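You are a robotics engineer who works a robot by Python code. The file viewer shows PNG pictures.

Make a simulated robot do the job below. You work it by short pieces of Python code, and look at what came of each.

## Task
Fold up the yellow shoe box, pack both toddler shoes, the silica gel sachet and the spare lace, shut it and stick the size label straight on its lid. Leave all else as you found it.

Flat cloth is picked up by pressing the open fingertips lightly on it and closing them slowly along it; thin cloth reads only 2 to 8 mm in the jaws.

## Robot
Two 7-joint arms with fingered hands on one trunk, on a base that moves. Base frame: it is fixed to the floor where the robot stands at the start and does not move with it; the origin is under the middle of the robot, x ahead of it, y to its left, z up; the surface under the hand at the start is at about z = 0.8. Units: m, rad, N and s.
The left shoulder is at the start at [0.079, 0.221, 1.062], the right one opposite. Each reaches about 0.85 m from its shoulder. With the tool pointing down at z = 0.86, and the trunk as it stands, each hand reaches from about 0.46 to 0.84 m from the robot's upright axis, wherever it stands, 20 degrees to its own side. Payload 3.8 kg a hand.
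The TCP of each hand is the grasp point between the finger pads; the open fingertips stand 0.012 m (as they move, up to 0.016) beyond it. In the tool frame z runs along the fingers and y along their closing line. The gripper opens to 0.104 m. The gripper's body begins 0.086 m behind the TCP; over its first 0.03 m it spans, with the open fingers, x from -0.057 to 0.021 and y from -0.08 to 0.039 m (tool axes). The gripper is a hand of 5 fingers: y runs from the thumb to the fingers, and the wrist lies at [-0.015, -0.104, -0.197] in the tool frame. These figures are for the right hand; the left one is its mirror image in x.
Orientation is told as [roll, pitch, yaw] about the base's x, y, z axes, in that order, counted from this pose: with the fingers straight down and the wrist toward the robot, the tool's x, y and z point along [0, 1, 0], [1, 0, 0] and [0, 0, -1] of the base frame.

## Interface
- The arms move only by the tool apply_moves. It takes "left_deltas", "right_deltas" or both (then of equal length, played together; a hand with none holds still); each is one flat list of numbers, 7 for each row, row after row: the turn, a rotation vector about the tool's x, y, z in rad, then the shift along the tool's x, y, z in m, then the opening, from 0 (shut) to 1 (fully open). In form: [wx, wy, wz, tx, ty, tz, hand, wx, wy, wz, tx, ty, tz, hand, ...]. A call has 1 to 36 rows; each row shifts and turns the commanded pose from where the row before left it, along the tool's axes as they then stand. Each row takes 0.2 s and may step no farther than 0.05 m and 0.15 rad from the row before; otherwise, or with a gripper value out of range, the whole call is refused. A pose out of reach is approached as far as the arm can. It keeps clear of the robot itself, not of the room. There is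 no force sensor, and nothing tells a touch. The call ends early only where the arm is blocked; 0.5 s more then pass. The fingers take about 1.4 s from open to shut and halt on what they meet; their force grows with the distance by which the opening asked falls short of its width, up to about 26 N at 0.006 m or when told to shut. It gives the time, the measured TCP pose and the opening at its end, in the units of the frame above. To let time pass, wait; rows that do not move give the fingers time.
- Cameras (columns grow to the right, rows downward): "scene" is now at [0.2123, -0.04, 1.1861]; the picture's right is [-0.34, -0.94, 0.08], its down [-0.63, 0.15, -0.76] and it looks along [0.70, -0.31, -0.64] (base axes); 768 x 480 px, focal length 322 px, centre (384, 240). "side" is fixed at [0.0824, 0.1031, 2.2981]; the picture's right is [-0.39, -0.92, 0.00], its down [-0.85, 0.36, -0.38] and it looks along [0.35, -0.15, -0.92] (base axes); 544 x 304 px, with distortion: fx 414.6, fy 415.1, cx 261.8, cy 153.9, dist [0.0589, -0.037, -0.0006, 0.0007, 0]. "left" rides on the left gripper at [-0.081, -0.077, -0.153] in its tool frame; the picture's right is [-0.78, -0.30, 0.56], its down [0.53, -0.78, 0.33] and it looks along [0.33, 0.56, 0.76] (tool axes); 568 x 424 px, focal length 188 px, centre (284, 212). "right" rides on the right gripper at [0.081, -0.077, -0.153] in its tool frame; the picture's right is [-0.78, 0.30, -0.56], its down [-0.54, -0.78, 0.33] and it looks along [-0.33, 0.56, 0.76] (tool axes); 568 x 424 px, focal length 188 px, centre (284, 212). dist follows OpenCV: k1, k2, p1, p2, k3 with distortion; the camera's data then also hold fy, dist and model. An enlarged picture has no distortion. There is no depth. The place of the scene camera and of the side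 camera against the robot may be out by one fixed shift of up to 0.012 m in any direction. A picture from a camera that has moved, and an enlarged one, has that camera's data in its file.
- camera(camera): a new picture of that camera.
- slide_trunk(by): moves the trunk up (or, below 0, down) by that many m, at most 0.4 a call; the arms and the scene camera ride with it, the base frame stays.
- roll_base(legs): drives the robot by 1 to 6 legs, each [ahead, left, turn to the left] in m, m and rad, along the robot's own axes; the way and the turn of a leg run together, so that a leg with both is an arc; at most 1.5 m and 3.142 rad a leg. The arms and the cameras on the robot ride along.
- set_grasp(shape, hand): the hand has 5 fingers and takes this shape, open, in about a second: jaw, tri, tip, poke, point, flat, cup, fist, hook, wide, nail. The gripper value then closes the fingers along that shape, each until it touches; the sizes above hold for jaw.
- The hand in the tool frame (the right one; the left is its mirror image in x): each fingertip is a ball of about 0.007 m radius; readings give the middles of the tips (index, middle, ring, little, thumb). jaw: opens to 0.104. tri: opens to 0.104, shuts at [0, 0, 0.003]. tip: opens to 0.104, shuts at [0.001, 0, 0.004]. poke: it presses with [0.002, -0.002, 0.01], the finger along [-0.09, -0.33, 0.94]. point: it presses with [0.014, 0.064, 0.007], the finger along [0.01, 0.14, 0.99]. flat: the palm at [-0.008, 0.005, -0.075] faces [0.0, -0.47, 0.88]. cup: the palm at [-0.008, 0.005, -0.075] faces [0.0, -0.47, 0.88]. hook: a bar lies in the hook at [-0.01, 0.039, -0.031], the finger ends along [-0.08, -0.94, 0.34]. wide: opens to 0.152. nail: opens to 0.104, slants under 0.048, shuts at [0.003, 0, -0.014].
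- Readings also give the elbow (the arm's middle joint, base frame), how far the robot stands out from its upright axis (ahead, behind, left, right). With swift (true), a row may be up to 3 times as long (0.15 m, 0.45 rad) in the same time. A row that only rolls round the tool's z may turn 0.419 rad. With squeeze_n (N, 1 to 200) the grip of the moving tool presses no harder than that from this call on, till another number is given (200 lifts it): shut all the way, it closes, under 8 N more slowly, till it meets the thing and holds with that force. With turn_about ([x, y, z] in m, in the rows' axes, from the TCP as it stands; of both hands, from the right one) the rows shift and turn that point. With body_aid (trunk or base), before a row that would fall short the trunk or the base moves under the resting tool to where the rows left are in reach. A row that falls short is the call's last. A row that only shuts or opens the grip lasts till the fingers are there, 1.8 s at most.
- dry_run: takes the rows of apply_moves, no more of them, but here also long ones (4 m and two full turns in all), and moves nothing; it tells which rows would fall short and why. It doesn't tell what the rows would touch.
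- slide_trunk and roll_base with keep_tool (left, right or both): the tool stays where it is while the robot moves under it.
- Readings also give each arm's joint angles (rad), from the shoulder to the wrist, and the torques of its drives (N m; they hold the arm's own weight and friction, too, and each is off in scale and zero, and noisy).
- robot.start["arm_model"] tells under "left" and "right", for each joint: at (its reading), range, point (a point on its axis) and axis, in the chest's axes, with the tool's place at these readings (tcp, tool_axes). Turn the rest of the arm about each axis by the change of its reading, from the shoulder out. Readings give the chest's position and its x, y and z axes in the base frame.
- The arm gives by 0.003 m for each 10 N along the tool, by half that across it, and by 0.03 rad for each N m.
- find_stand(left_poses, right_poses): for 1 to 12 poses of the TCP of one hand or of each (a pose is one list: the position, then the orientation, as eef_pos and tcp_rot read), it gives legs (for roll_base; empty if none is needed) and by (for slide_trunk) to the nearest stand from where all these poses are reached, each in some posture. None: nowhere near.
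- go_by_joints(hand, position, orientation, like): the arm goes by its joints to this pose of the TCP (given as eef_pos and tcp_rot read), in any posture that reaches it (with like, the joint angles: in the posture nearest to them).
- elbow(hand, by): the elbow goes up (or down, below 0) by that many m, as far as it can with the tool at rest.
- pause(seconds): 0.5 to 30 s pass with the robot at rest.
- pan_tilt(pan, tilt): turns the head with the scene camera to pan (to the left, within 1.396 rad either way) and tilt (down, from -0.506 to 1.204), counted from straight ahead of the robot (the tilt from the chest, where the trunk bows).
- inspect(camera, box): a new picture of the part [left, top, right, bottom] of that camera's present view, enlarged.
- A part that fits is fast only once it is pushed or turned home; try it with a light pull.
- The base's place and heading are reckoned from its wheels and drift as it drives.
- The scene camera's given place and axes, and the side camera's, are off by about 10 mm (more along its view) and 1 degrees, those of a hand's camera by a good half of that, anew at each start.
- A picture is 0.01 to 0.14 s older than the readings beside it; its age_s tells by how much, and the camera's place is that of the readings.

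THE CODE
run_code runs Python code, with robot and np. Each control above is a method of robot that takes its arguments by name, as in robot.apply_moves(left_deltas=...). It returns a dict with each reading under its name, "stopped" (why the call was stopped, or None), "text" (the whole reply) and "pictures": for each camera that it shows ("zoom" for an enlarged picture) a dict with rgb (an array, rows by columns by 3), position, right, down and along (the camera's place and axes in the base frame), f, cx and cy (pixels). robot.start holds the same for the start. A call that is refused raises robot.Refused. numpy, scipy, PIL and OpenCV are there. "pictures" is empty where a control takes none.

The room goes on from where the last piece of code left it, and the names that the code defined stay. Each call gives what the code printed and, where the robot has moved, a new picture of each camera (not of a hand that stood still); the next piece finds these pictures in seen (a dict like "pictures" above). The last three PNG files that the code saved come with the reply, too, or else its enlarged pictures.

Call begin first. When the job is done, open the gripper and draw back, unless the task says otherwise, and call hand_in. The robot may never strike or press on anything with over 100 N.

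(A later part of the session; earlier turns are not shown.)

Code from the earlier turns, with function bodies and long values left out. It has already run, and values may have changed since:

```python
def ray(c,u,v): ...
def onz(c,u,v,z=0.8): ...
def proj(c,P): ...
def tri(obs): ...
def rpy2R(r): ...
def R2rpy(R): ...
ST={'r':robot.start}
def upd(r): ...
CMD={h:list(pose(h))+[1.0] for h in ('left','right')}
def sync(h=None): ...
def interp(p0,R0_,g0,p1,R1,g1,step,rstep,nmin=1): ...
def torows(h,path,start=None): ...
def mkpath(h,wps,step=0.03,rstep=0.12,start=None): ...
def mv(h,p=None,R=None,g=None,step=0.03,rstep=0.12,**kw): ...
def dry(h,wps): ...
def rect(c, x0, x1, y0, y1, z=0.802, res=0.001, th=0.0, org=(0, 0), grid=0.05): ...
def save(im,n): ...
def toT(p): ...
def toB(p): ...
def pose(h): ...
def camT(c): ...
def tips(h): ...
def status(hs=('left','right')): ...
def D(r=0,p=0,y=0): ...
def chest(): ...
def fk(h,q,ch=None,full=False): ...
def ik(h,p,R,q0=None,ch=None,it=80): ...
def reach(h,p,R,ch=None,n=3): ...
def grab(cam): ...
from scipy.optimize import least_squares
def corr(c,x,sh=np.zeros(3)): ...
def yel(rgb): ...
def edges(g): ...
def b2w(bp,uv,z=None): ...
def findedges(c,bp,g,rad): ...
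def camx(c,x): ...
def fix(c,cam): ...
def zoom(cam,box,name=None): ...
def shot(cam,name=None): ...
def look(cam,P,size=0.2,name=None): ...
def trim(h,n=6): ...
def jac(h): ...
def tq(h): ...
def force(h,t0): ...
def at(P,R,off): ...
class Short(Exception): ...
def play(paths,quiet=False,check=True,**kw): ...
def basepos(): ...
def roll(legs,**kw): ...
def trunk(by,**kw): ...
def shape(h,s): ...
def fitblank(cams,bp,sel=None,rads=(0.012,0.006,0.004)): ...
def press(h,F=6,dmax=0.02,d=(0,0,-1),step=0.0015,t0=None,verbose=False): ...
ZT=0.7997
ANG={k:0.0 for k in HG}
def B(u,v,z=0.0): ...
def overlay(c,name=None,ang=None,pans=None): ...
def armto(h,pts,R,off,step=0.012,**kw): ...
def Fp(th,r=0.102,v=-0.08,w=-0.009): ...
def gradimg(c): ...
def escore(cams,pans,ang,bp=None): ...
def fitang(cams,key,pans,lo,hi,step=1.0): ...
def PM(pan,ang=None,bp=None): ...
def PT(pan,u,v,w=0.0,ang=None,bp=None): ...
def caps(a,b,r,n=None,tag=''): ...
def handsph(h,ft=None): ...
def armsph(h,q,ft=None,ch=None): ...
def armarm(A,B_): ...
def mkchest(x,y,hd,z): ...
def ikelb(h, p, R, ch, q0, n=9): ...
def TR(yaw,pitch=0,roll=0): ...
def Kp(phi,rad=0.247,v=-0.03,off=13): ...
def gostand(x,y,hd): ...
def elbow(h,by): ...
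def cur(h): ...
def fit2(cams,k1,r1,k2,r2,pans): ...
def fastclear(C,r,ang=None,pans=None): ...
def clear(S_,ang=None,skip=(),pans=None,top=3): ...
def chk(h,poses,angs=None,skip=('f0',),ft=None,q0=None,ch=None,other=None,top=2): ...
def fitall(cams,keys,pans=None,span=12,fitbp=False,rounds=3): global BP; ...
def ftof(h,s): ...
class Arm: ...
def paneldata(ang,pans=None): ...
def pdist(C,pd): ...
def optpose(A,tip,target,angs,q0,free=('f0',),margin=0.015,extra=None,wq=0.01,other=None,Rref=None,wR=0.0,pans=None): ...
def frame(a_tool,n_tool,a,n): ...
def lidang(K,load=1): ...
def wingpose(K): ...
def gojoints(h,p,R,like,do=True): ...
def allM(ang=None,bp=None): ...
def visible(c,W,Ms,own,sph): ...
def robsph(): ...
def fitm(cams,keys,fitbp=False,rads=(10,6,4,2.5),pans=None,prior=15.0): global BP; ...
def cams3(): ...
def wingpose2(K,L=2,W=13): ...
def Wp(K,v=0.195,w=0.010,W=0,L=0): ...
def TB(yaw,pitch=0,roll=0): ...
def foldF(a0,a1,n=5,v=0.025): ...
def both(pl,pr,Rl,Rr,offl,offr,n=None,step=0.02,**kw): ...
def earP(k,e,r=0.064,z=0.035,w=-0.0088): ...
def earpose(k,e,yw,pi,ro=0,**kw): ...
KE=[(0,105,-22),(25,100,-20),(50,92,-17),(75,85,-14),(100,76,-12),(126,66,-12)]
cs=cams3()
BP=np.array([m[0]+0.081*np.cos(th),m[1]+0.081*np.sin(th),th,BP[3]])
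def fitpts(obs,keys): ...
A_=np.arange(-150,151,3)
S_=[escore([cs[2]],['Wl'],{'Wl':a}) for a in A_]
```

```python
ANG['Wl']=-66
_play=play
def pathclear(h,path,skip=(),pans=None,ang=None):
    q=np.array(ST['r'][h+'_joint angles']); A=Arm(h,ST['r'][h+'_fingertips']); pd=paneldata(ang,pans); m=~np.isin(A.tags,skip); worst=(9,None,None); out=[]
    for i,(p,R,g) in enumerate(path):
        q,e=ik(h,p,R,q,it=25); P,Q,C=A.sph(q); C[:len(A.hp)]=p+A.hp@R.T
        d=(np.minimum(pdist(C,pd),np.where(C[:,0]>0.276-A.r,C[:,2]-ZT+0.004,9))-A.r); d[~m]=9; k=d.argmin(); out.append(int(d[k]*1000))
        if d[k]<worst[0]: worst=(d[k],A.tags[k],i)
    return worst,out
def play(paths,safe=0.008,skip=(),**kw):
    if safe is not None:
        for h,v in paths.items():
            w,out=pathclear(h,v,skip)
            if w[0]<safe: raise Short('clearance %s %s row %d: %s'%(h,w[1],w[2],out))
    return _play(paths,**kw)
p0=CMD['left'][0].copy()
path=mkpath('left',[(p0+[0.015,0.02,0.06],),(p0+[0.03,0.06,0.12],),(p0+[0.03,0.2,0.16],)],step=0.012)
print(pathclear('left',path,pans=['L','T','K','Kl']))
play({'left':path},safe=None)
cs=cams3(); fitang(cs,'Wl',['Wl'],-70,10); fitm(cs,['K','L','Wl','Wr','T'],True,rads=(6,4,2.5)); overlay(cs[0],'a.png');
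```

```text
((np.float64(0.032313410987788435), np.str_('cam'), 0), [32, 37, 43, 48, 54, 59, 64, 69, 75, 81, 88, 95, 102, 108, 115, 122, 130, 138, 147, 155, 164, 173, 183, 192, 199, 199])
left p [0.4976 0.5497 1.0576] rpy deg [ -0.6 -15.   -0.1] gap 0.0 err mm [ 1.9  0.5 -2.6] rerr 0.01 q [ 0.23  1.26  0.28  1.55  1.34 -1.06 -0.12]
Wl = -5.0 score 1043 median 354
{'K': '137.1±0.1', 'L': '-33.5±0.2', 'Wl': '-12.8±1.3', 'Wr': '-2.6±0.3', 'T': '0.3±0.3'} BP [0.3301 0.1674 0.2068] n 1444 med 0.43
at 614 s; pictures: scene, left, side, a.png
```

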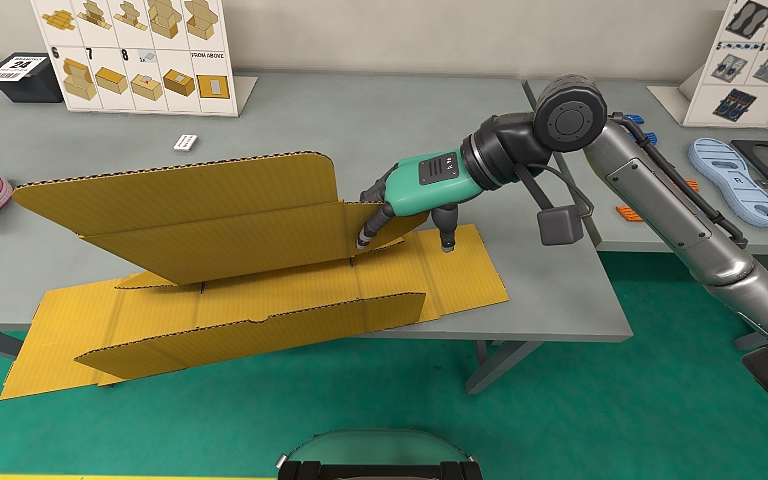

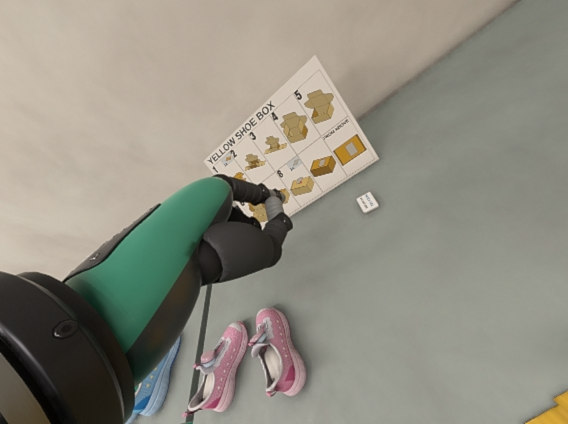

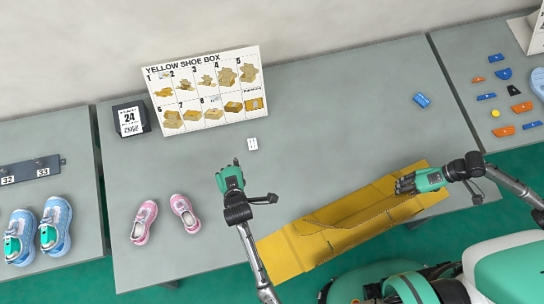

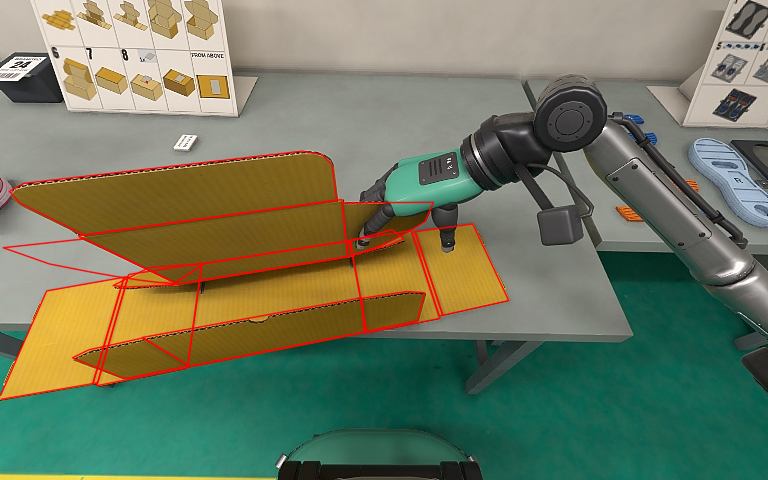

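```python
ANG['Wl']=-58
shape('left','poke'); PKL=np.array(ST['r']['left_fingertips'][0])
Rh=TR(-45,-10)
armto('left',[B(0.045,0.33,0.2),B(0.045,0.31,0.04)],Rh,PKL,step=0.025)
armto('left',[B(0.045,0.31,0.015)],Rh,PKL,step=0.01,skip=('f0',))
def press(h,F=6,dmax=0.02,d=(0,0,-1),step=0.0015,t0=None,verbose=False,pre=0.002):
    d=np.array(d,float); d/=np.linalg.norm(d)
    if t0 is None:
        mv(h,CMD[h][0]+d*pre,quiet=True,check=False,safe=None); t0=tq(h)
    p0=CMD[h][0].copy(); s=0
    while s<dmax-1e-9:
        s=min(s+step,dmax); mv(h,p0+d*s,quiet=True,check=False,safe=None); f=force(h,t0)
        if verbose: print(round(s,4),np.round((pose(h)[0]-CMD[h][0])*1000,1),np.round(f,1))
        if -f@d>F: break
    print('press',h,'s',round(s,4),'p',pose(h)[0],'err',np.round((pose(h)[0]-CMD[h][0])*1000,1),'f',np.round(f,1)); return t0
t0l=press('left',8,step=0.002)
cs=cams3(); fitang([cs[2]],'Wl',['Wl'],-80,-20); fitm(cs,['K','L','Wl','Wr','T'],True,rads=(6,4,2.5)); overlay(cs[2],'a.png')
M0=PM('Wr'); P_,R_=CMD['right'][:2]
def withpanel(pan,M0,P_,R_,ang):
    X=PM(pan,ang)@np.linalg.inv(M0); return X[:3,:3]@P_+X[:3,3],X[:3,:3]@R_
for K,L in ((125,-28),(112,-22),(100,-18)): p,R=withpanel('Wr',M0,P_,R_,{'K':K,'L':L}); print(p,np.degrees(R2rpy(R)))
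```

```text
left p [0.3092 0.4809 0.8403] rpy deg [ -0.2 -10.3 -45.1] gap 0.0 err mm [-1.2 -1.3 -1.7] rerr 0.007 q [-0.26  0.65  0.74  1.67  1.52 -1.52 -1.23]
left p [0.3109 0.4815 0.8139] rpy deg [ -0.2 -10.2 -45.4] gap 0.0 err mm [ 0.5 -0.7 -3.1] rerr 0.008 q [-0.24  0.63  0.7   1.62  1.5  -1.48 -1.29]
press left s 0.006 p [0.3122 0.4807 0.8122] err [ 1.7 -1.5  3.2] f [-0.6 -0.1  8.6]
Wl = -67.0 score 652 median 248
{'K': '137.4±0.1', 'L': '-33.1±0.1', 'Wl': '-56.0±1.9', 'Wr': '-3.7±0.3', 'T': '-1.9±0.2'} BP [0.3293 0.1654 0.2104] n 1798 med 0.34
[ 0.365  -0.0187  0.9588] [ 4.2216 -3.8132 88.3504]
[ 0.3952 -0.0122  0.9737] [11.0261 -2.1317 87.9971]
[ 0.427  -0.0054  0.982 ] [18.785  -0.1747 87.8407]
at 623 s; pictures: scene, left, side, a.png
```

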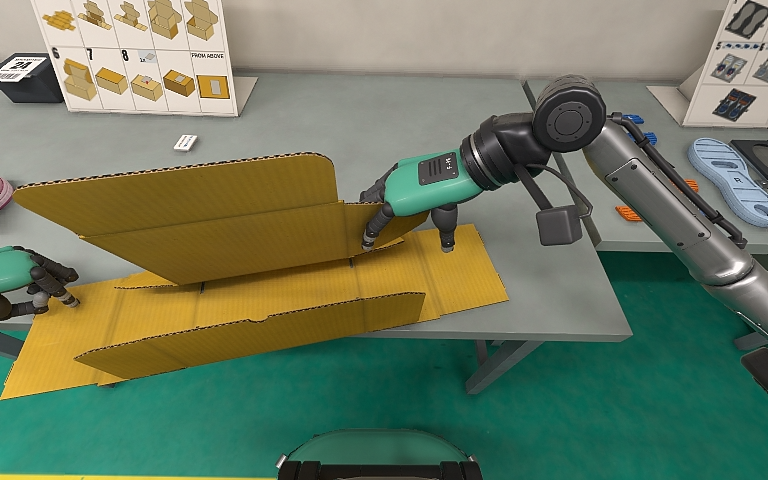

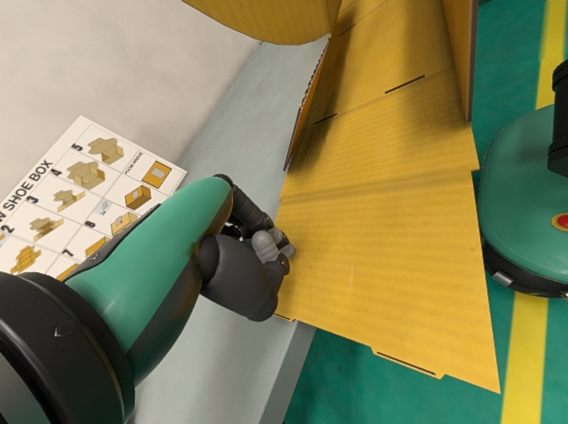

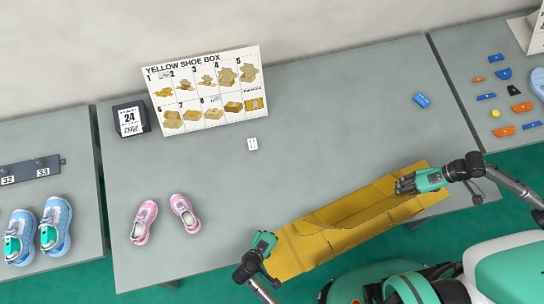

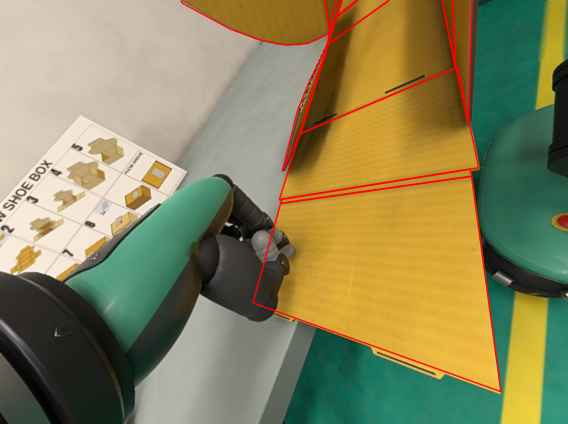

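```python
wps=[withpanel('Wr',M0,P_,R_,{'K':K,'L':L}) for K,L in ((125,-28),(110,-22))]
play({'right':mkpath('right',wps,step=0.008)},safe=None)
ANG.update({'K':110,'L':-22}); cs=cams3(); fitm(cs,['K','L','Wl','Wr','T'],True); overlay(cs[0],'a.png')
M=PM('Wr'); d=M[:3,:3]@np.array([0.8,-0.6,0]); print(d)
play({'right':mkpath('right',[(CMD['right'][0]+0.05*d,)],step=0.006)},safe=None)
cs=cams3(); fitm(cs,['K','L','Wl','Wr','T'],True); overlay(cs[1],'b.png');
```

```text
right p [ 0.4004 -0.0141  0.9753] rpy deg [13.5 -0.9 88.1] gap 0.0953 err mm [-0.8 -3.1 -0.4] rerr 0.017 q [ 1.    0.42 -0.74  1.65  1.51 -1.62 -0.5 ]
{'K': '113.1±0.1', 'L': '-28.1±0.1', 'Wl': '-56.0±0.4', 'Wr': '-2.2±0.3', 'T': '-0.9±0.4'} BP [0.3283 0.1652 0.212 ] n 2166 med 0.5
[ 0.2165 -0.5667  0.795 ]
right p [ 0.4135 -0.0437  1.0151] rpy deg [13.5 -0.4 87.9] gap 0.0955 err mm [ 1.5 -4.4 -0.3] rerr 0.023 q [ 1.07  0.45 -0.68  1.62  1.57 -1.71 -0.5 ]
{'K': '105.4±0.1', 'L': '-20.0±0.2', 'Wl': '-54.0±0.3', 'Wr': '-0.3±0.3', 'T': '-2.5±0.5'} BP [0.3248 0.1641 0.1909] n 2249 med 0.37
at 631 s; pictures: scene, right, side, a.png, b.png
```

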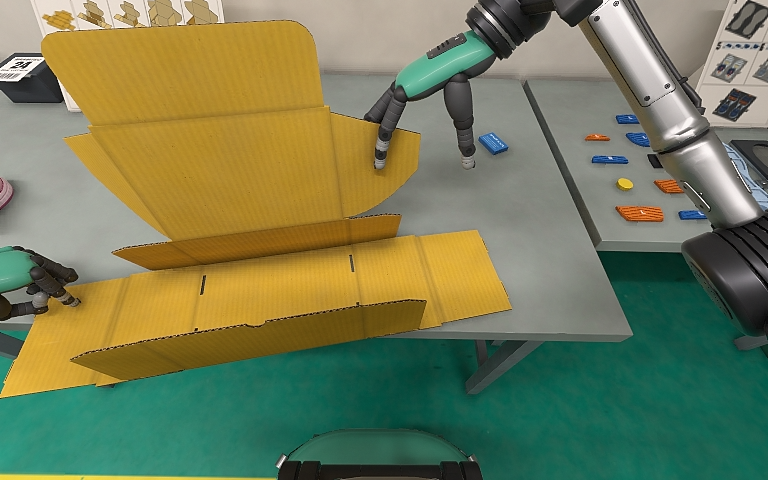

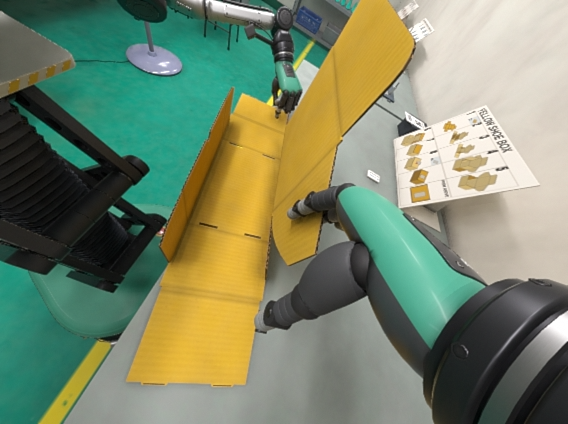

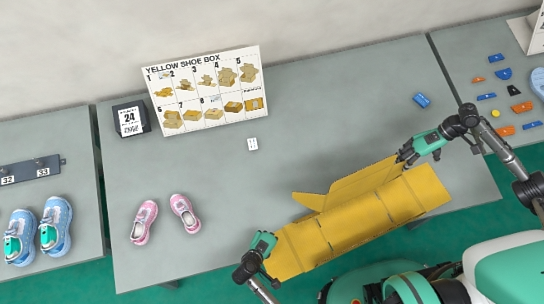

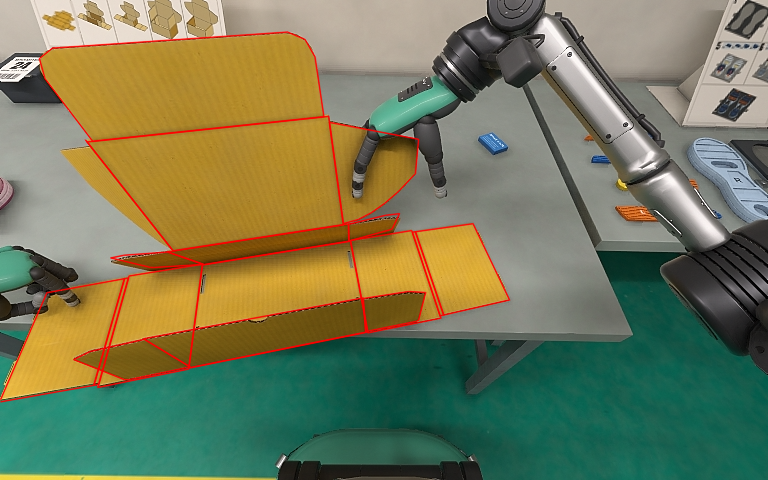

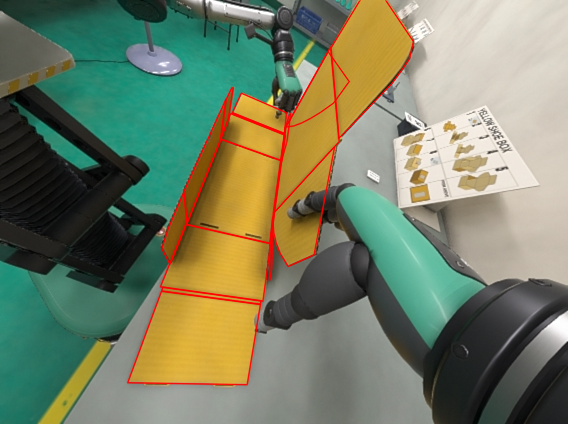

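```python
M0=PM('Wr'); P_,R_=CMD['right'][:2]
wps=[withpanel('Wr',M0,P_,R_,{'K':K,'L':L}) for K,L in ((96,-20),(86,-22))]
wps=[(p,R_) for p,R in wps]
play({'right':mkpath('right',wps,step=0.008)},safe=None)
ANG.update({'K':87,'L':-22}); cs=cams3(); fitm(cs,['K','L','Wl','Wr','T'],True); overlay(cs[0],'a.png')
M=PM('Wr'); d=M[:3,:3]@np.array([0.45,-0.89,0]); print(d,[(np.linalg.inv(M)@np.r_[t,1])[:3] for t in tips('right')[:2]])
play({'right':mkpath('right',[(CMD['right'][0]+0.09*d,)],step=0.006)},safe=None)
cs=cams3(); fitm(cs,['K','L','Wl','Wr','T','F'],True); overlay(cs[1],'b.png');
```

```text
right p [ 0.4882 -0.0279  1.0141] rpy deg [14.  -0.6 88.1] gap 0.0984 err mm [ 0.5 -3.2 -1.3] rerr 0.026 q [ 1.25  0.27 -0.73  1.16  1.52 -1.72 -0.71]
{'K': '83.0±0.1', 'L': '-10.7±0.2', 'Wl': '-61.6±0.3', 'Wr': '-3.2±0.3', 'T': '-4.9±0.6'} BP [0.3249 0.1636 0.1944] n 2440 med 0.43
[ 0.352  -0.8364  0.4137] [array([ 0.3044, -0.1609,  0.0061]), array([ 0.3056, -0.1645, -0.0138])]
right p [ 0.5211 -0.1034  1.0517] rpy deg [13.6 -0.7 87.6] gap 0.099 err mm [ 1.7 -3.4 -0.9] rerr 0.02 q [ 1.37  0.32 -0.67  0.97  1.54 -1.84 -0.86]
{'K': '92.5±0.1', 'L': '-16.3±0.2', 'Wl': '-61.0±0.3', 'Wr': '-0.1±0.3', 'T': '-15.5±0.8', 'F': '90.4±0.1'} BP [0.3366 0.1632 0.2211] n 2386 med 0.45
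at 640 s; pictures: scene, right, side, a.png, b.png
```

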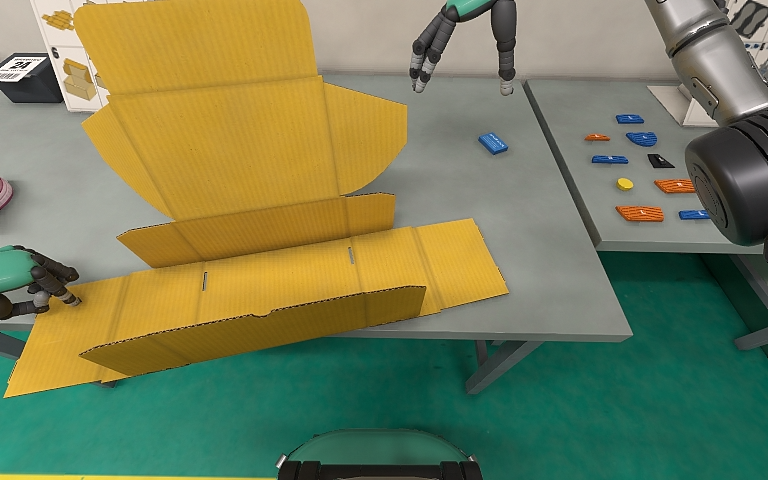

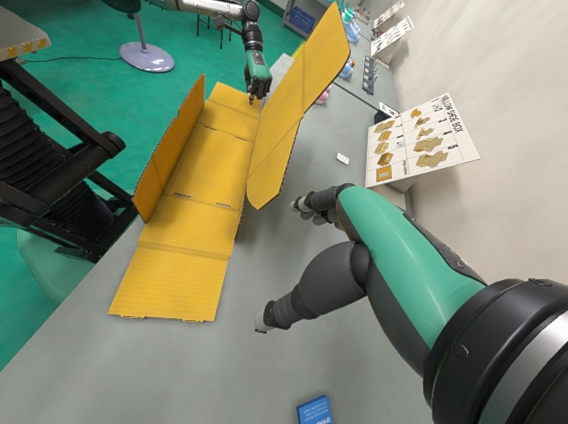

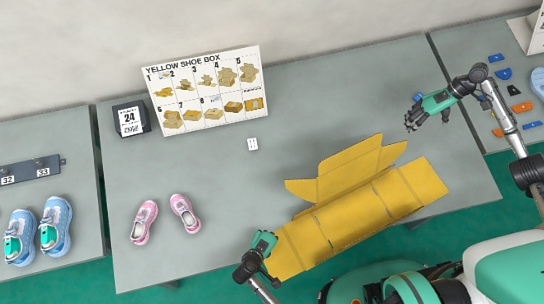

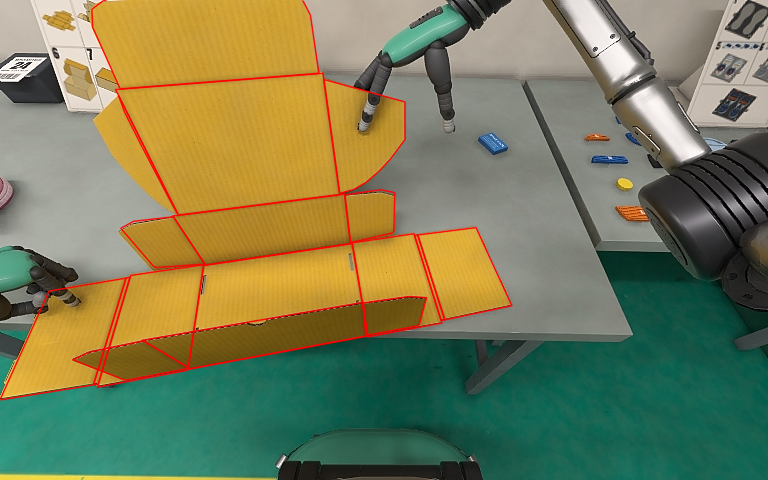

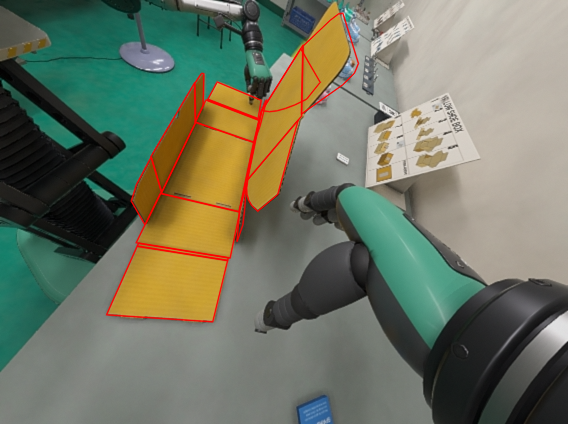

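```python
ANG['T']=0
mv('right',[0.36,-0.28,1.03],TR(30,-10),skip=())
mv('left',CMD['left'][0]+[0,0,0.03],step=0.01,quiet=True,skip=('f0',)); mv('left',[0.33,0.50,0.98],TR(-45,-10))
def standbox(d,dv=0.0,dh=0.0):
    p=B(-d,dv); return gostand(p[0],p[1],np.degrees(BP[2])+dh)
standbox(0.38)
cs=cams3(); fitm(cs,['K','L','Wl','Wr','T','F','Kl','Kr','Fl','Fr'],True); overlay(cs[0],'a.png'); status()
```

```text
right p [ 0.3599 -0.2806  1.0345] rpy deg [-0.6 -9.2 29.6] gap 0.099 err mm [-0.1 -0.6  4.5] rerr 0.02 q [-0.12  0.99  0.55  2.4   1.33 -1.35  0.  ]
left p [0.33   0.5011 0.9811] rpy deg [ -0.2 -10.1 -45.3] gap 0.0 err mm [-0.   1.1  1.1] rerr 0.006 q [-0.15  0.89  0.84  1.7   1.66 -1.67 -0.98]
base [-0.0339  0.0861  0.2271] None
{'K': '92.1±0.1', 'L': '-15.4±0.2', 'Wl': '-40.1±0.3', 'Wr': '0.6±0.4', 'T': '-5.2±1.0', 'F': '90.9±0.1', 'Kl': '-1.1±0.3', 'Kr': '-0.4±0.4', 'Fl': '-0.2±0.3', 'Fr': '-1.1±0.2'} BP [0.3351 0.163  0.2249] n 2567 med 0.44
left p [0.2084 0.6493 0.98  ] rpy deg [ -0.1 -10.3 -32. ] gap 0.0 err mm [0. 0. 0.] rerr 0.0 q [-0.15  0.89  0.84  1.7   1.66 -1.67 -0.98]
right p [ 0.4169 -0.1022  1.0332] rpy deg [-0.6 -8.8 42.9] gap 0.099 err mm [0. 0. 0.] rerr 0.0 q [-0.11  1.    0.55  2.39  1.33 -1.36  0.01]
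at 647 s; pictures: scene, right, left, side, a.png
```

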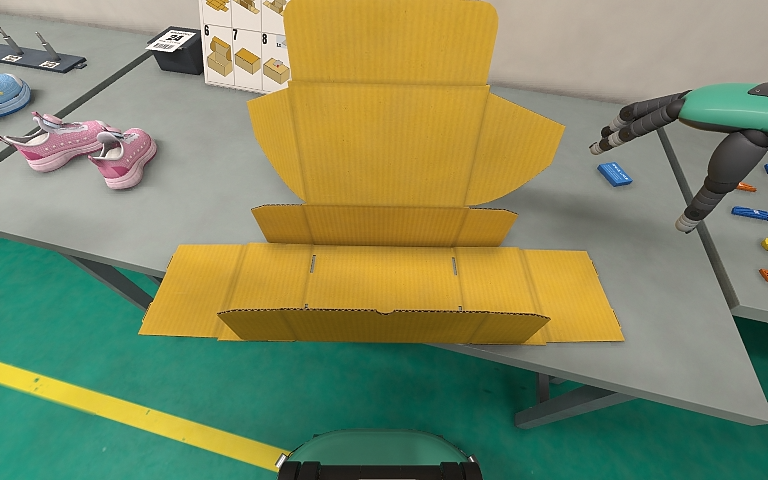

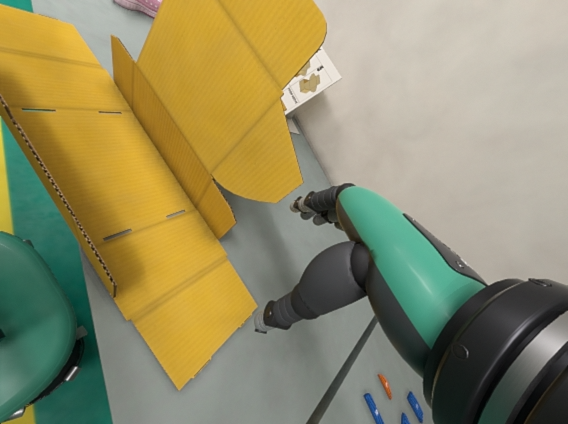

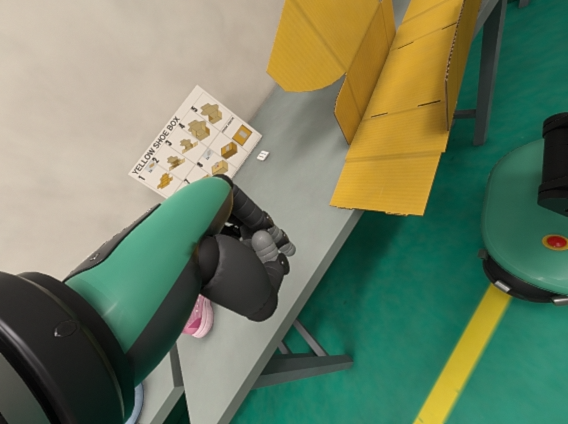

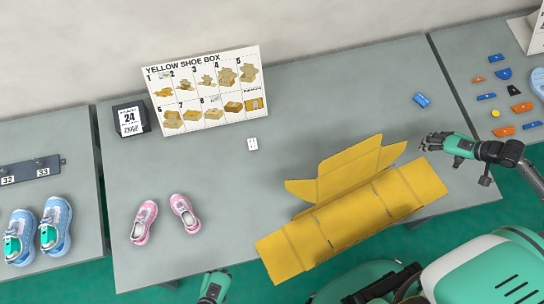

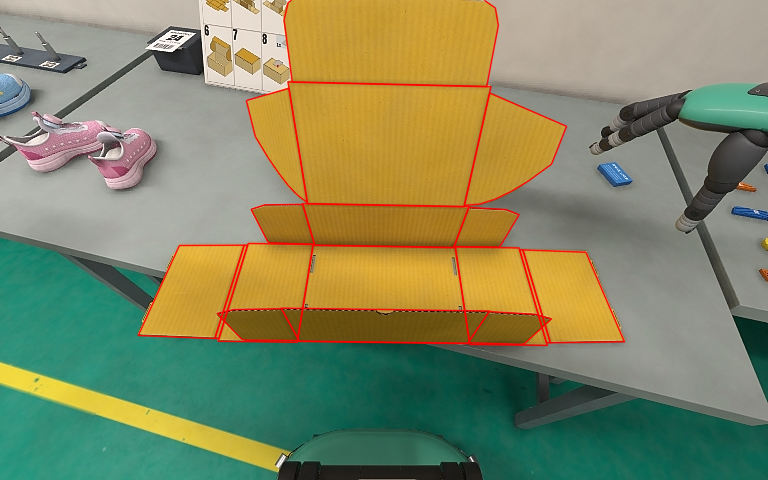

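```python
Rh=TB(88,-1.5)
play({'right':mkpath('right',[(B(-0.05,-0.25,0.2),TB(60,-5)),(B(-0.03,-0.16,0.16),Rh),(B(0.0,-0.04,0.15),Rh),(B(0.0,-0.04,0.04),Rh)],step=0.025)})
trim('right',4)
mv('right',B(0.0,-0.04,0.02),Rh,step=0.01,skip=('f0','f1','f2','th'))
t0r=press('right',12,dmax=0.02,step=0.002); print(tips('right')[:,2])
shape('left','point'); PTL=np.array(ST['r']['left_fingertips'][0])
R=TB(-105,-22)
armto('left',[B(0.08,0.34,0.10),B(0.105,0.25,0.04),earP('Kl',-8)],R,PTL,step=0.02,safe=0.003)
print(clear(cur('left')),clear(cur('right'),skip=('f0','f1','f2','th')))
```

```text
right p [0.3432 0.1242 0.8402] rpy deg [ -0.2  -1.5 101. ] gap 0.099 err mm [-0.8  0.2  0.5] rerr 0.004 q [ 0.54  0.67 -0.74  2.01  1.22 -1.28 -0.67]
trim right [-0.6673 -2.0845  1.5   ] sd [0.7342 0.8252 0.5431] [ 0.0004 -0.003   0.0022] [0. 0. 0.]
right p [0.3442 0.1243 0.8192] rpy deg [ -0.2  -1.5 101. ] gap 0.099 err mm [ 0.2  0.3 -0.5] rerr 0.004 q [ 0.52  0.66 -0.75  1.97  1.2  -1.25 -0.71]
press right s 0.014 p [0.3446 0.1236 0.8121] err [ 0.6 -0.5  8.4] f [ 0.  -1.1 13.2]
[0.8106 0.8099 0.8142 0.8321 0.8086]
Traceback (most recent call last):
  File "code84", line 9, in <module>
    armto('left',[B(0.08,0.34,0.10),B(0.105,0.25,0.04),earP('Kl',-8)],R,PTL,step=0.02,safe=0.003)
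    ~~~~~^^^^^^^^^^^^^^^^^^^^^^^^^^^^^^^^^^^^^^^^^^^^^^^^^^^^^^^^^^^^^^^^^^^^^^^^^^^^^^^^^^^^^^^^
  File "code35", line 4, in armto
    return play({h:mkpath(h,[(at(p,Q,off),Q) for p,Q in zip(pts,Rs)],step=step)},**kw)
  File "code79", line 16, in play
    return _play(paths,**kw)
  File "code23", line 11, in play
    if bad: raise Short('dry run (chunk %d): %s'%(i,bad))
            ^^^^^^^^^^^^^^^^^^^^^^^^^^^^^^^^^^^^^^^^^^^^^
Short: dry run (chunk 0): {'left hand would fall short': 'row 10 (row 10: joint 6 at its end (1 is at the shoulder); short by 0.005 m and 0.035 rad; another posture of the arm reaches the last pose; with body_aid the robot looks for a place from which the rows are in reach)'}
at 663 s; pictures: scene, right, left, side
```

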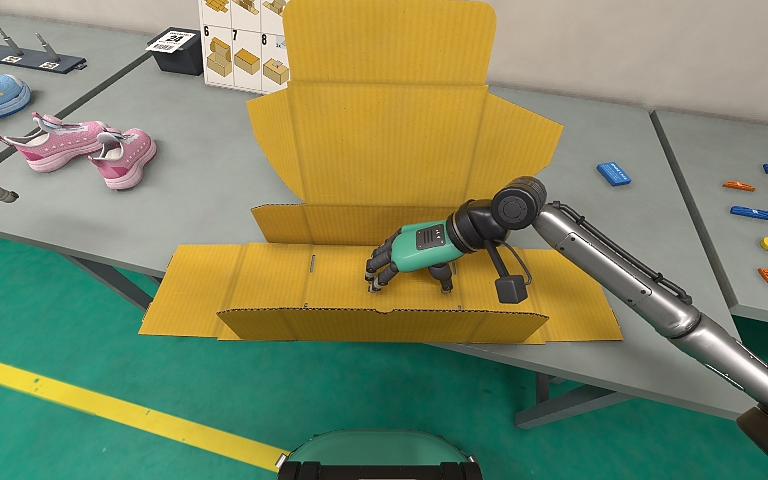

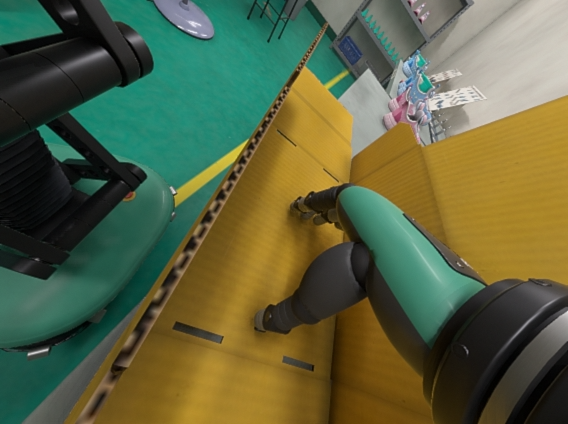

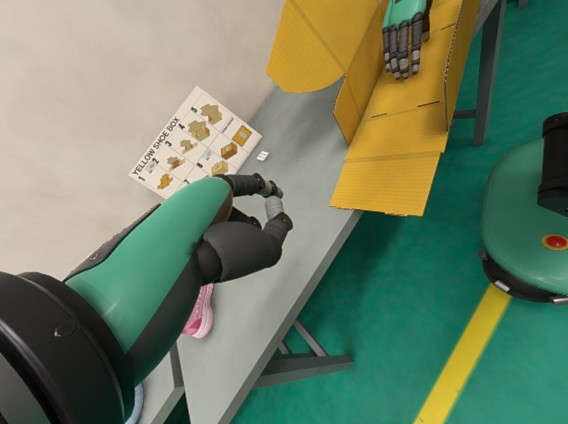

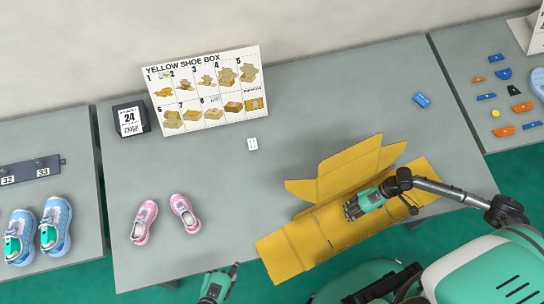

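```python
armto('left',[B(0.04,0.33,0.10)],TB(-75,-20),PTL,step=0.025)
elbow('left',0.08); status(['left'])
dry('left',[(at(B(0.105,0.25,0.04),R,PTL),R)]+[earpose('Kl',*k) for k in KE])
armto('left',[B(0.105,0.25,0.04),earP('Kl',-8)],R,PTL,step=0.02,safe=0.003)
print(clear(cur('left')),clear(cur('right'),skip=('f0','f1','f2','th')))
```

```text
left p [0.2864 0.553  0.8791] rpy deg [ -0.2 -19.9 -62. ] gap 0.0961 err mm [0.1 1.7 0.4] rerr 0.004 q [ 0.18  0.82  0.27  1.44  1.77 -1.69 -1.44]
elbow [-0.0774  0.5744  1.0695] None
left p [0.284  0.5513 0.8793] rpy deg [ -0.2 -19.8 -62. ] gap 0.0961 err mm [-2.3 -0.1  0.6] rerr 0.006 q [ 0.11  1.18 -0.05  1.44  2.19 -1.39 -1.56]
every row is in reach
left fingertips at the last pose, as now bent (base frame): [[0.307, -0.24, 0.837], [0.291, -0.158, 0.878], [0.303, -0.147, 0.883], [0.313, -0.141, 0.887], [0.286, -0.21, 0.856]]
left p [0.4102 0.4262 0.8121] rpy deg [ -0.2 -21.9 -92.1] gap 0.0961 err mm [ 0.   1.5 -1.1] rerr 0.003 q [ 0.98  0.54 -0.69  0.69  1.83 -1.74 -1.89]
[('f0/Kl', 8), ('th/Kl', 19), ('f0/table', 27)] [('cam/F', 22), ('f3/base', 23), ('palm/K', 23)]
at 672 s; pictures: scene, left, side
```

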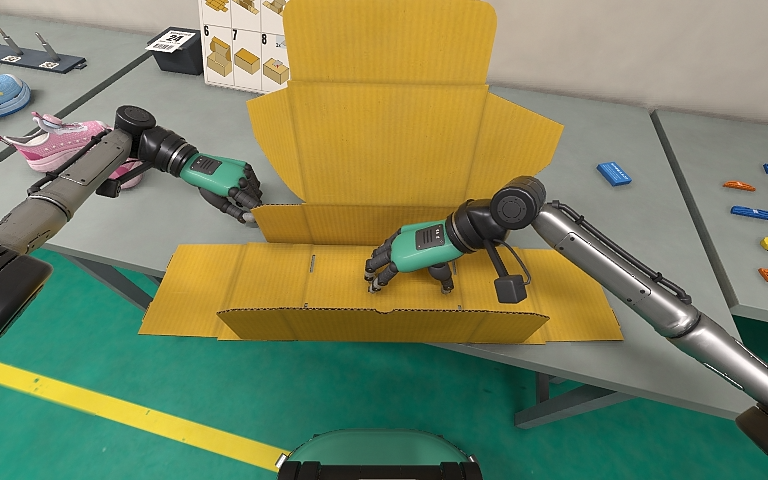

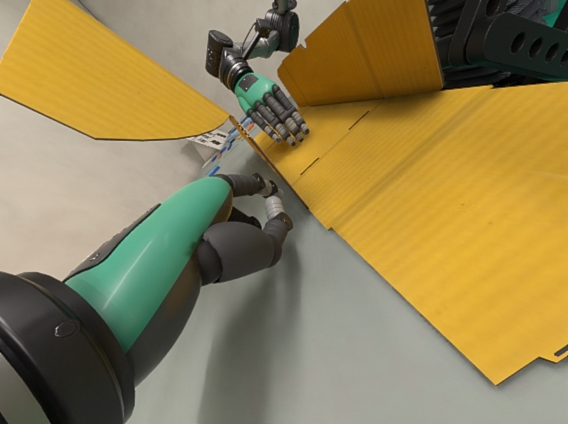

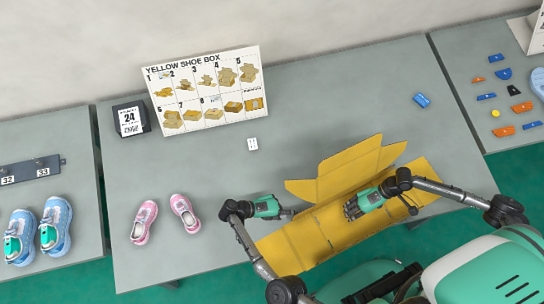

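```python
KEa=np.array(KE,float)
def earpath(k,es,tab,**kw): return [earpose(k,e,np.interp(e,tab[:,0],tab[:,1]),np.interp(e,tab[:,0],tab[:,2]),**kw) for e in es]
t0l=tq('left')
play({'left':mkpath('left',earpath('Kl',[0,15,30,45,60],KEa),step=0.007)},safe=None)
print(force('left',t0l))
ANG['Kl']=57; cs=cams3(); fitm(cs,['K','L','Kl','F'],True); overlay(cs[2],'a.png');
```

```text
left p [0.3309 0.3916 0.8222] rpy deg [ -0.1 -16.3 -75.6] gap 0.0 err mm [0.5 1.9 1.7] rerr 0.016 q [ 0.41  0.96 -0.48  1.61  1.9  -1.27 -1.42]
[3.2128 1.0517 1.1412]
{'K': '96.2±0.3', 'L': '-19.8±0.6', 'Kl': '50.0±0.5', 'F': '90.6±0.1'} BP [0.334  0.1625 0.2522] n 917 med 0.36
at 678 s; pictures: scene, left, side, a.png
```

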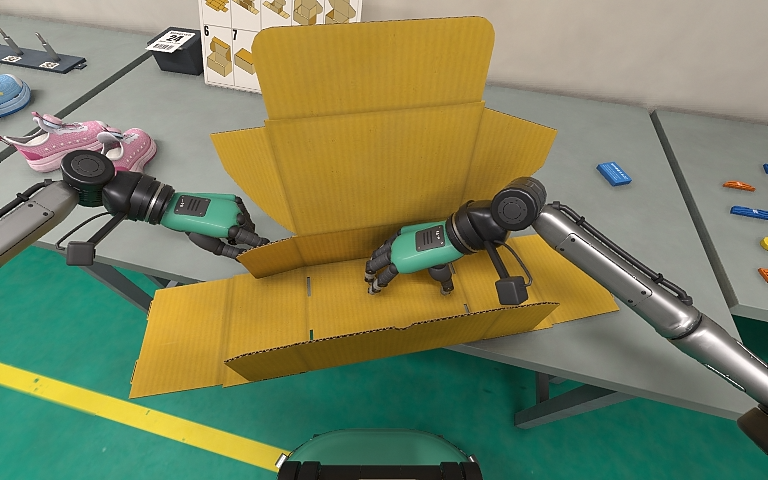

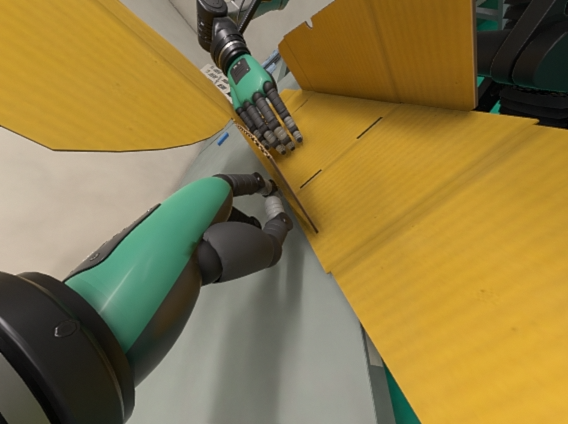

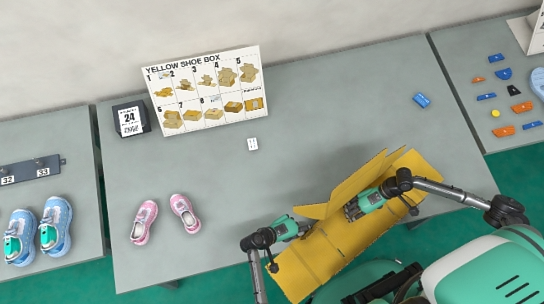

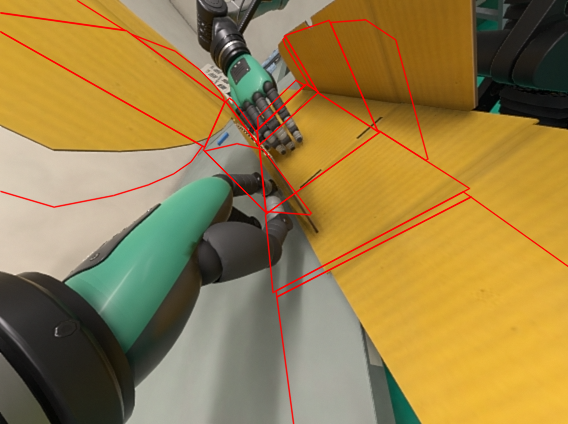

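```python
def bpfrom(c,pts):
    global BP
    def res(x): 
        b=np.r_[x,BP[3]]; return np.concatenate([proj(c,PT(k,u,v,0,None,b))[0]-[px,py] for k,u,v,px,py in pts])
    s=least_squares(res,BP[:3]); BP=np.r_[s.x,BP[3]]; print(BP,s.fun.round(1))
bpfrom(cs[0],[('Il',-0.081,0.3636,131,397),('Ir',-0.081,-0.3636,618,311),('Il',0.081,0.3636,156,291)])
ANG.update({'Kl':5,'K':105,'L':-18})
fitpts([(cs[0],'L',0.371,-0.1175,486,106),(cs[0],'L',0.371,0.1175,265,121),(cs[0],'Kl',0.184,0.2075,237,258)],['K','L','Kl'])
fitm(cs,['K','L','Kl','F','Wl','Wr','T'],True); overlay(cs[2],'a.png');overlay(cs[0],'b.png')
print(clear(cur('left')),clear(cur('right'),skip=('th',),top=6),force('right',t0r),tips('right'))
```

```text
[0.318  0.1538 0.4104 0.8012] [-1.4  0.9  1.  -0.9  0.8 -1.4]
{'K': np.float64(102.2), 'L': np.float64(-18.9), 'Kl': np.float64(7.5)} [-0.1 -2.3 -0.2  2.  -1.   0.1]
{'K': '100.3±0.1', 'L': '-16.4±0.2', 'Kl': '8.6±0.2', 'F': '90.9±0.1', 'Wl': '-40.8±0.2', 'Wr': '0.7±0.3', 'T': '-1.2±0.6'} BP [0.3172 0.1541 0.4122] n 1783 med 0.45
[('f0/Kl', 1), ('th/Kl', 9), ('f0/K', 21)] [('f3/K', -5), ('palm/K', -4), ('palm/L', -3), ('f1/base', 1), ('f0/base', 2), ('f1/table', 3)] [-4.0622 -2.0307 14.9611] [[0.3244 0.1793 0.8127]
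 [0.3406 0.1838 0.8122]
 [0.3555 0.1898 0.8164]
 [0.3729 0.188  0.8345]
 [0.3528 0.0663 0.8114]]
at 678 s; pictures: a.png, b.png
```

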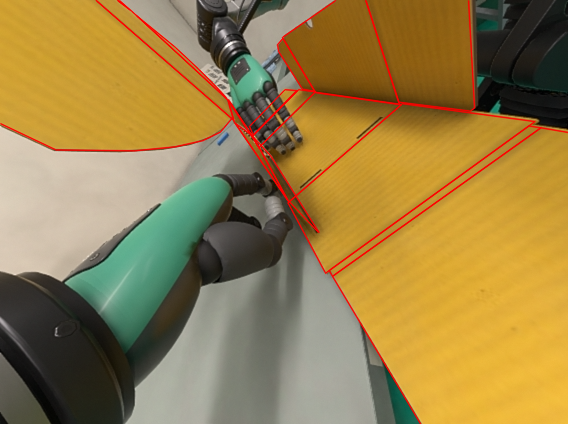

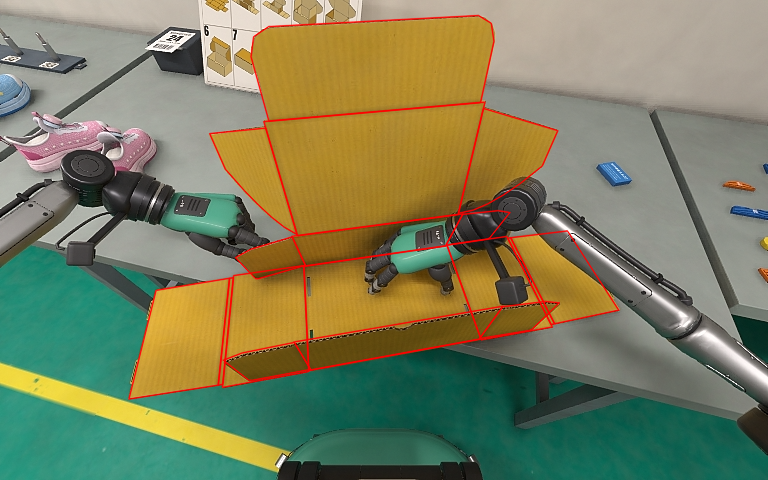

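```python
t=tips('left')[0]; d=PM('Kl')[:3,:3]@np.array([0,0,-1.0])
p0=CMD['left'][0].copy()
play({'left':mkpath('left',[(p0+0.02*d,),(p0+0.025*d+[-0.02,0.07,0.03],)],step=0.01)},safe=None,quiet=True)
p0=CMD['right'][0].copy(); e=np.array([np.cos(BP[2]),np.sin(BP[2]),0])
play({'right':mkpath('right',[(p0+[0,0,0.018],None,None,0.004),(p0-0.03*e+[0,0,0.03],TB(85,-1.5),None,0.008),(p0-0.04*e+[0,0,0.16],None,None,0.02)])},safe=None,quiet=True)
cs=cams3(); fitm(cs,['K','L','Kl','F','Wl','Wr'],True)
mv('right',[0.33,-0.12,1.02],TR(70,-5))
shape('left','poke'); PKL=np.array(ST['r']['left_fingertips'][0])
Rl=TR(-50,-10)
armto('left',[B(0.0,0.40,0.10),B(-0.11,0.33,0.06),B(-0.105,0.31,-0.002)],Rl,PKL,step=0.02)
print(clear(cur('left')))
```

```text
{'K': '97.9±0.1', 'L': '-16.2±0.2', 'Kl': '1.9±0.2', 'F': '90.6±0.1', 'Wl': '-41.3±0.2', 'Wr': '19.0±0.6'} BP [0.3161 0.1549 0.4134] n 2136 med 0.31
right p [ 0.3317 -0.1217  1.019 ] rpy deg [-0.1 -4.9 69.8] gap 0.1031 err mm [ 1.7 -1.7 -1. ] rerr 0.004 q [-0.27  0.87  0.77  2.43  1.7  -1.59 -0.48]
left p [0.0956 0.3991 0.8   ] rpy deg [  0.1 -10.  -50.1] gap 0.0 err mm [-0.2  0.2 -0.2] rerr 0.002 q [ 1.06  1.99 -1.95  2.33  2.54 -0.39 -1.95]
[('f0/Il', 14), ('f2/Il', 27), ('f3/Il', 28)]
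at 697 s; pictures: scene, right, left, side
```

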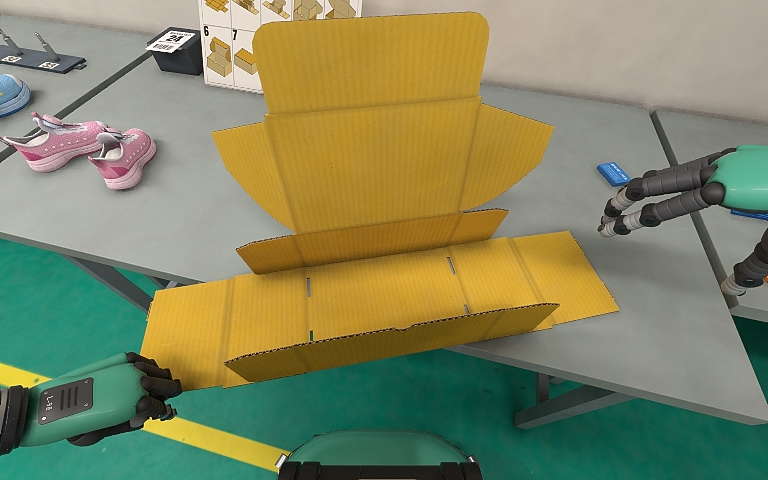

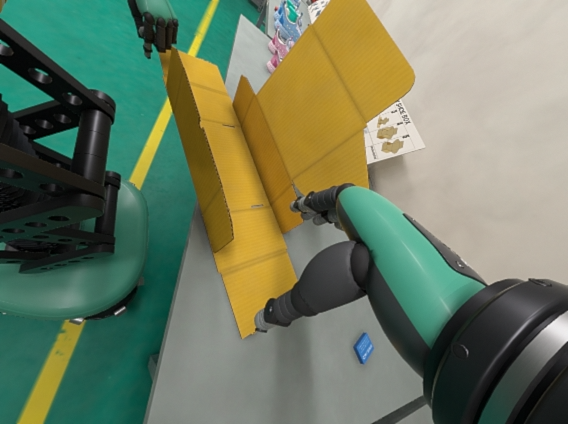

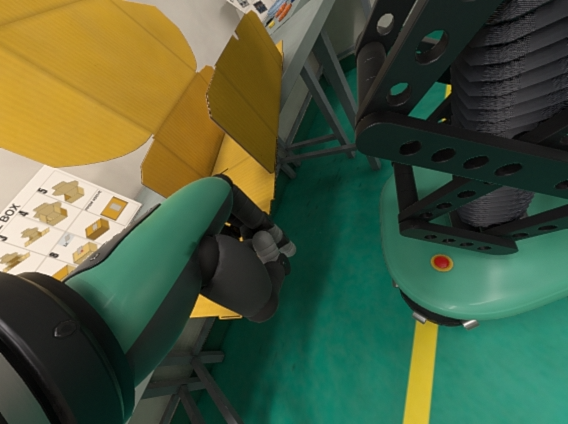

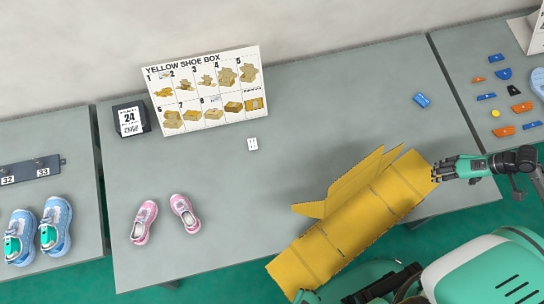

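```python
t=tips('left')[0]
armto('left',[[t[0],t[1],0.793],[0.18,0.425,0.793]],Rl,PKL,step=0.006,safe=None)
BP=np.array([0.33,0.157,0.21,BP[3]]); ANG['Wr']=0; cs=cams3(); fitm(cs,['K'],True,rads=(25,15,8,4,2.5)); overlay(cs[0],'a.png');
```

```text
left p [0.1817 0.4282 0.7942] rpy deg [ -0.1 -10.  -50.1] gap 0.0 err mm [ 1.2  1.  -1.3] rerr 0.002 q [ 1.06  1.76 -1.76  2.13  2.47 -0.44 -1.69]
{'K': '98.2±0.0'} BP [0.3372 0.158  0.2462] n 2397 med 0.46
at 701 s; pictures: scene, left, side, a.png
```

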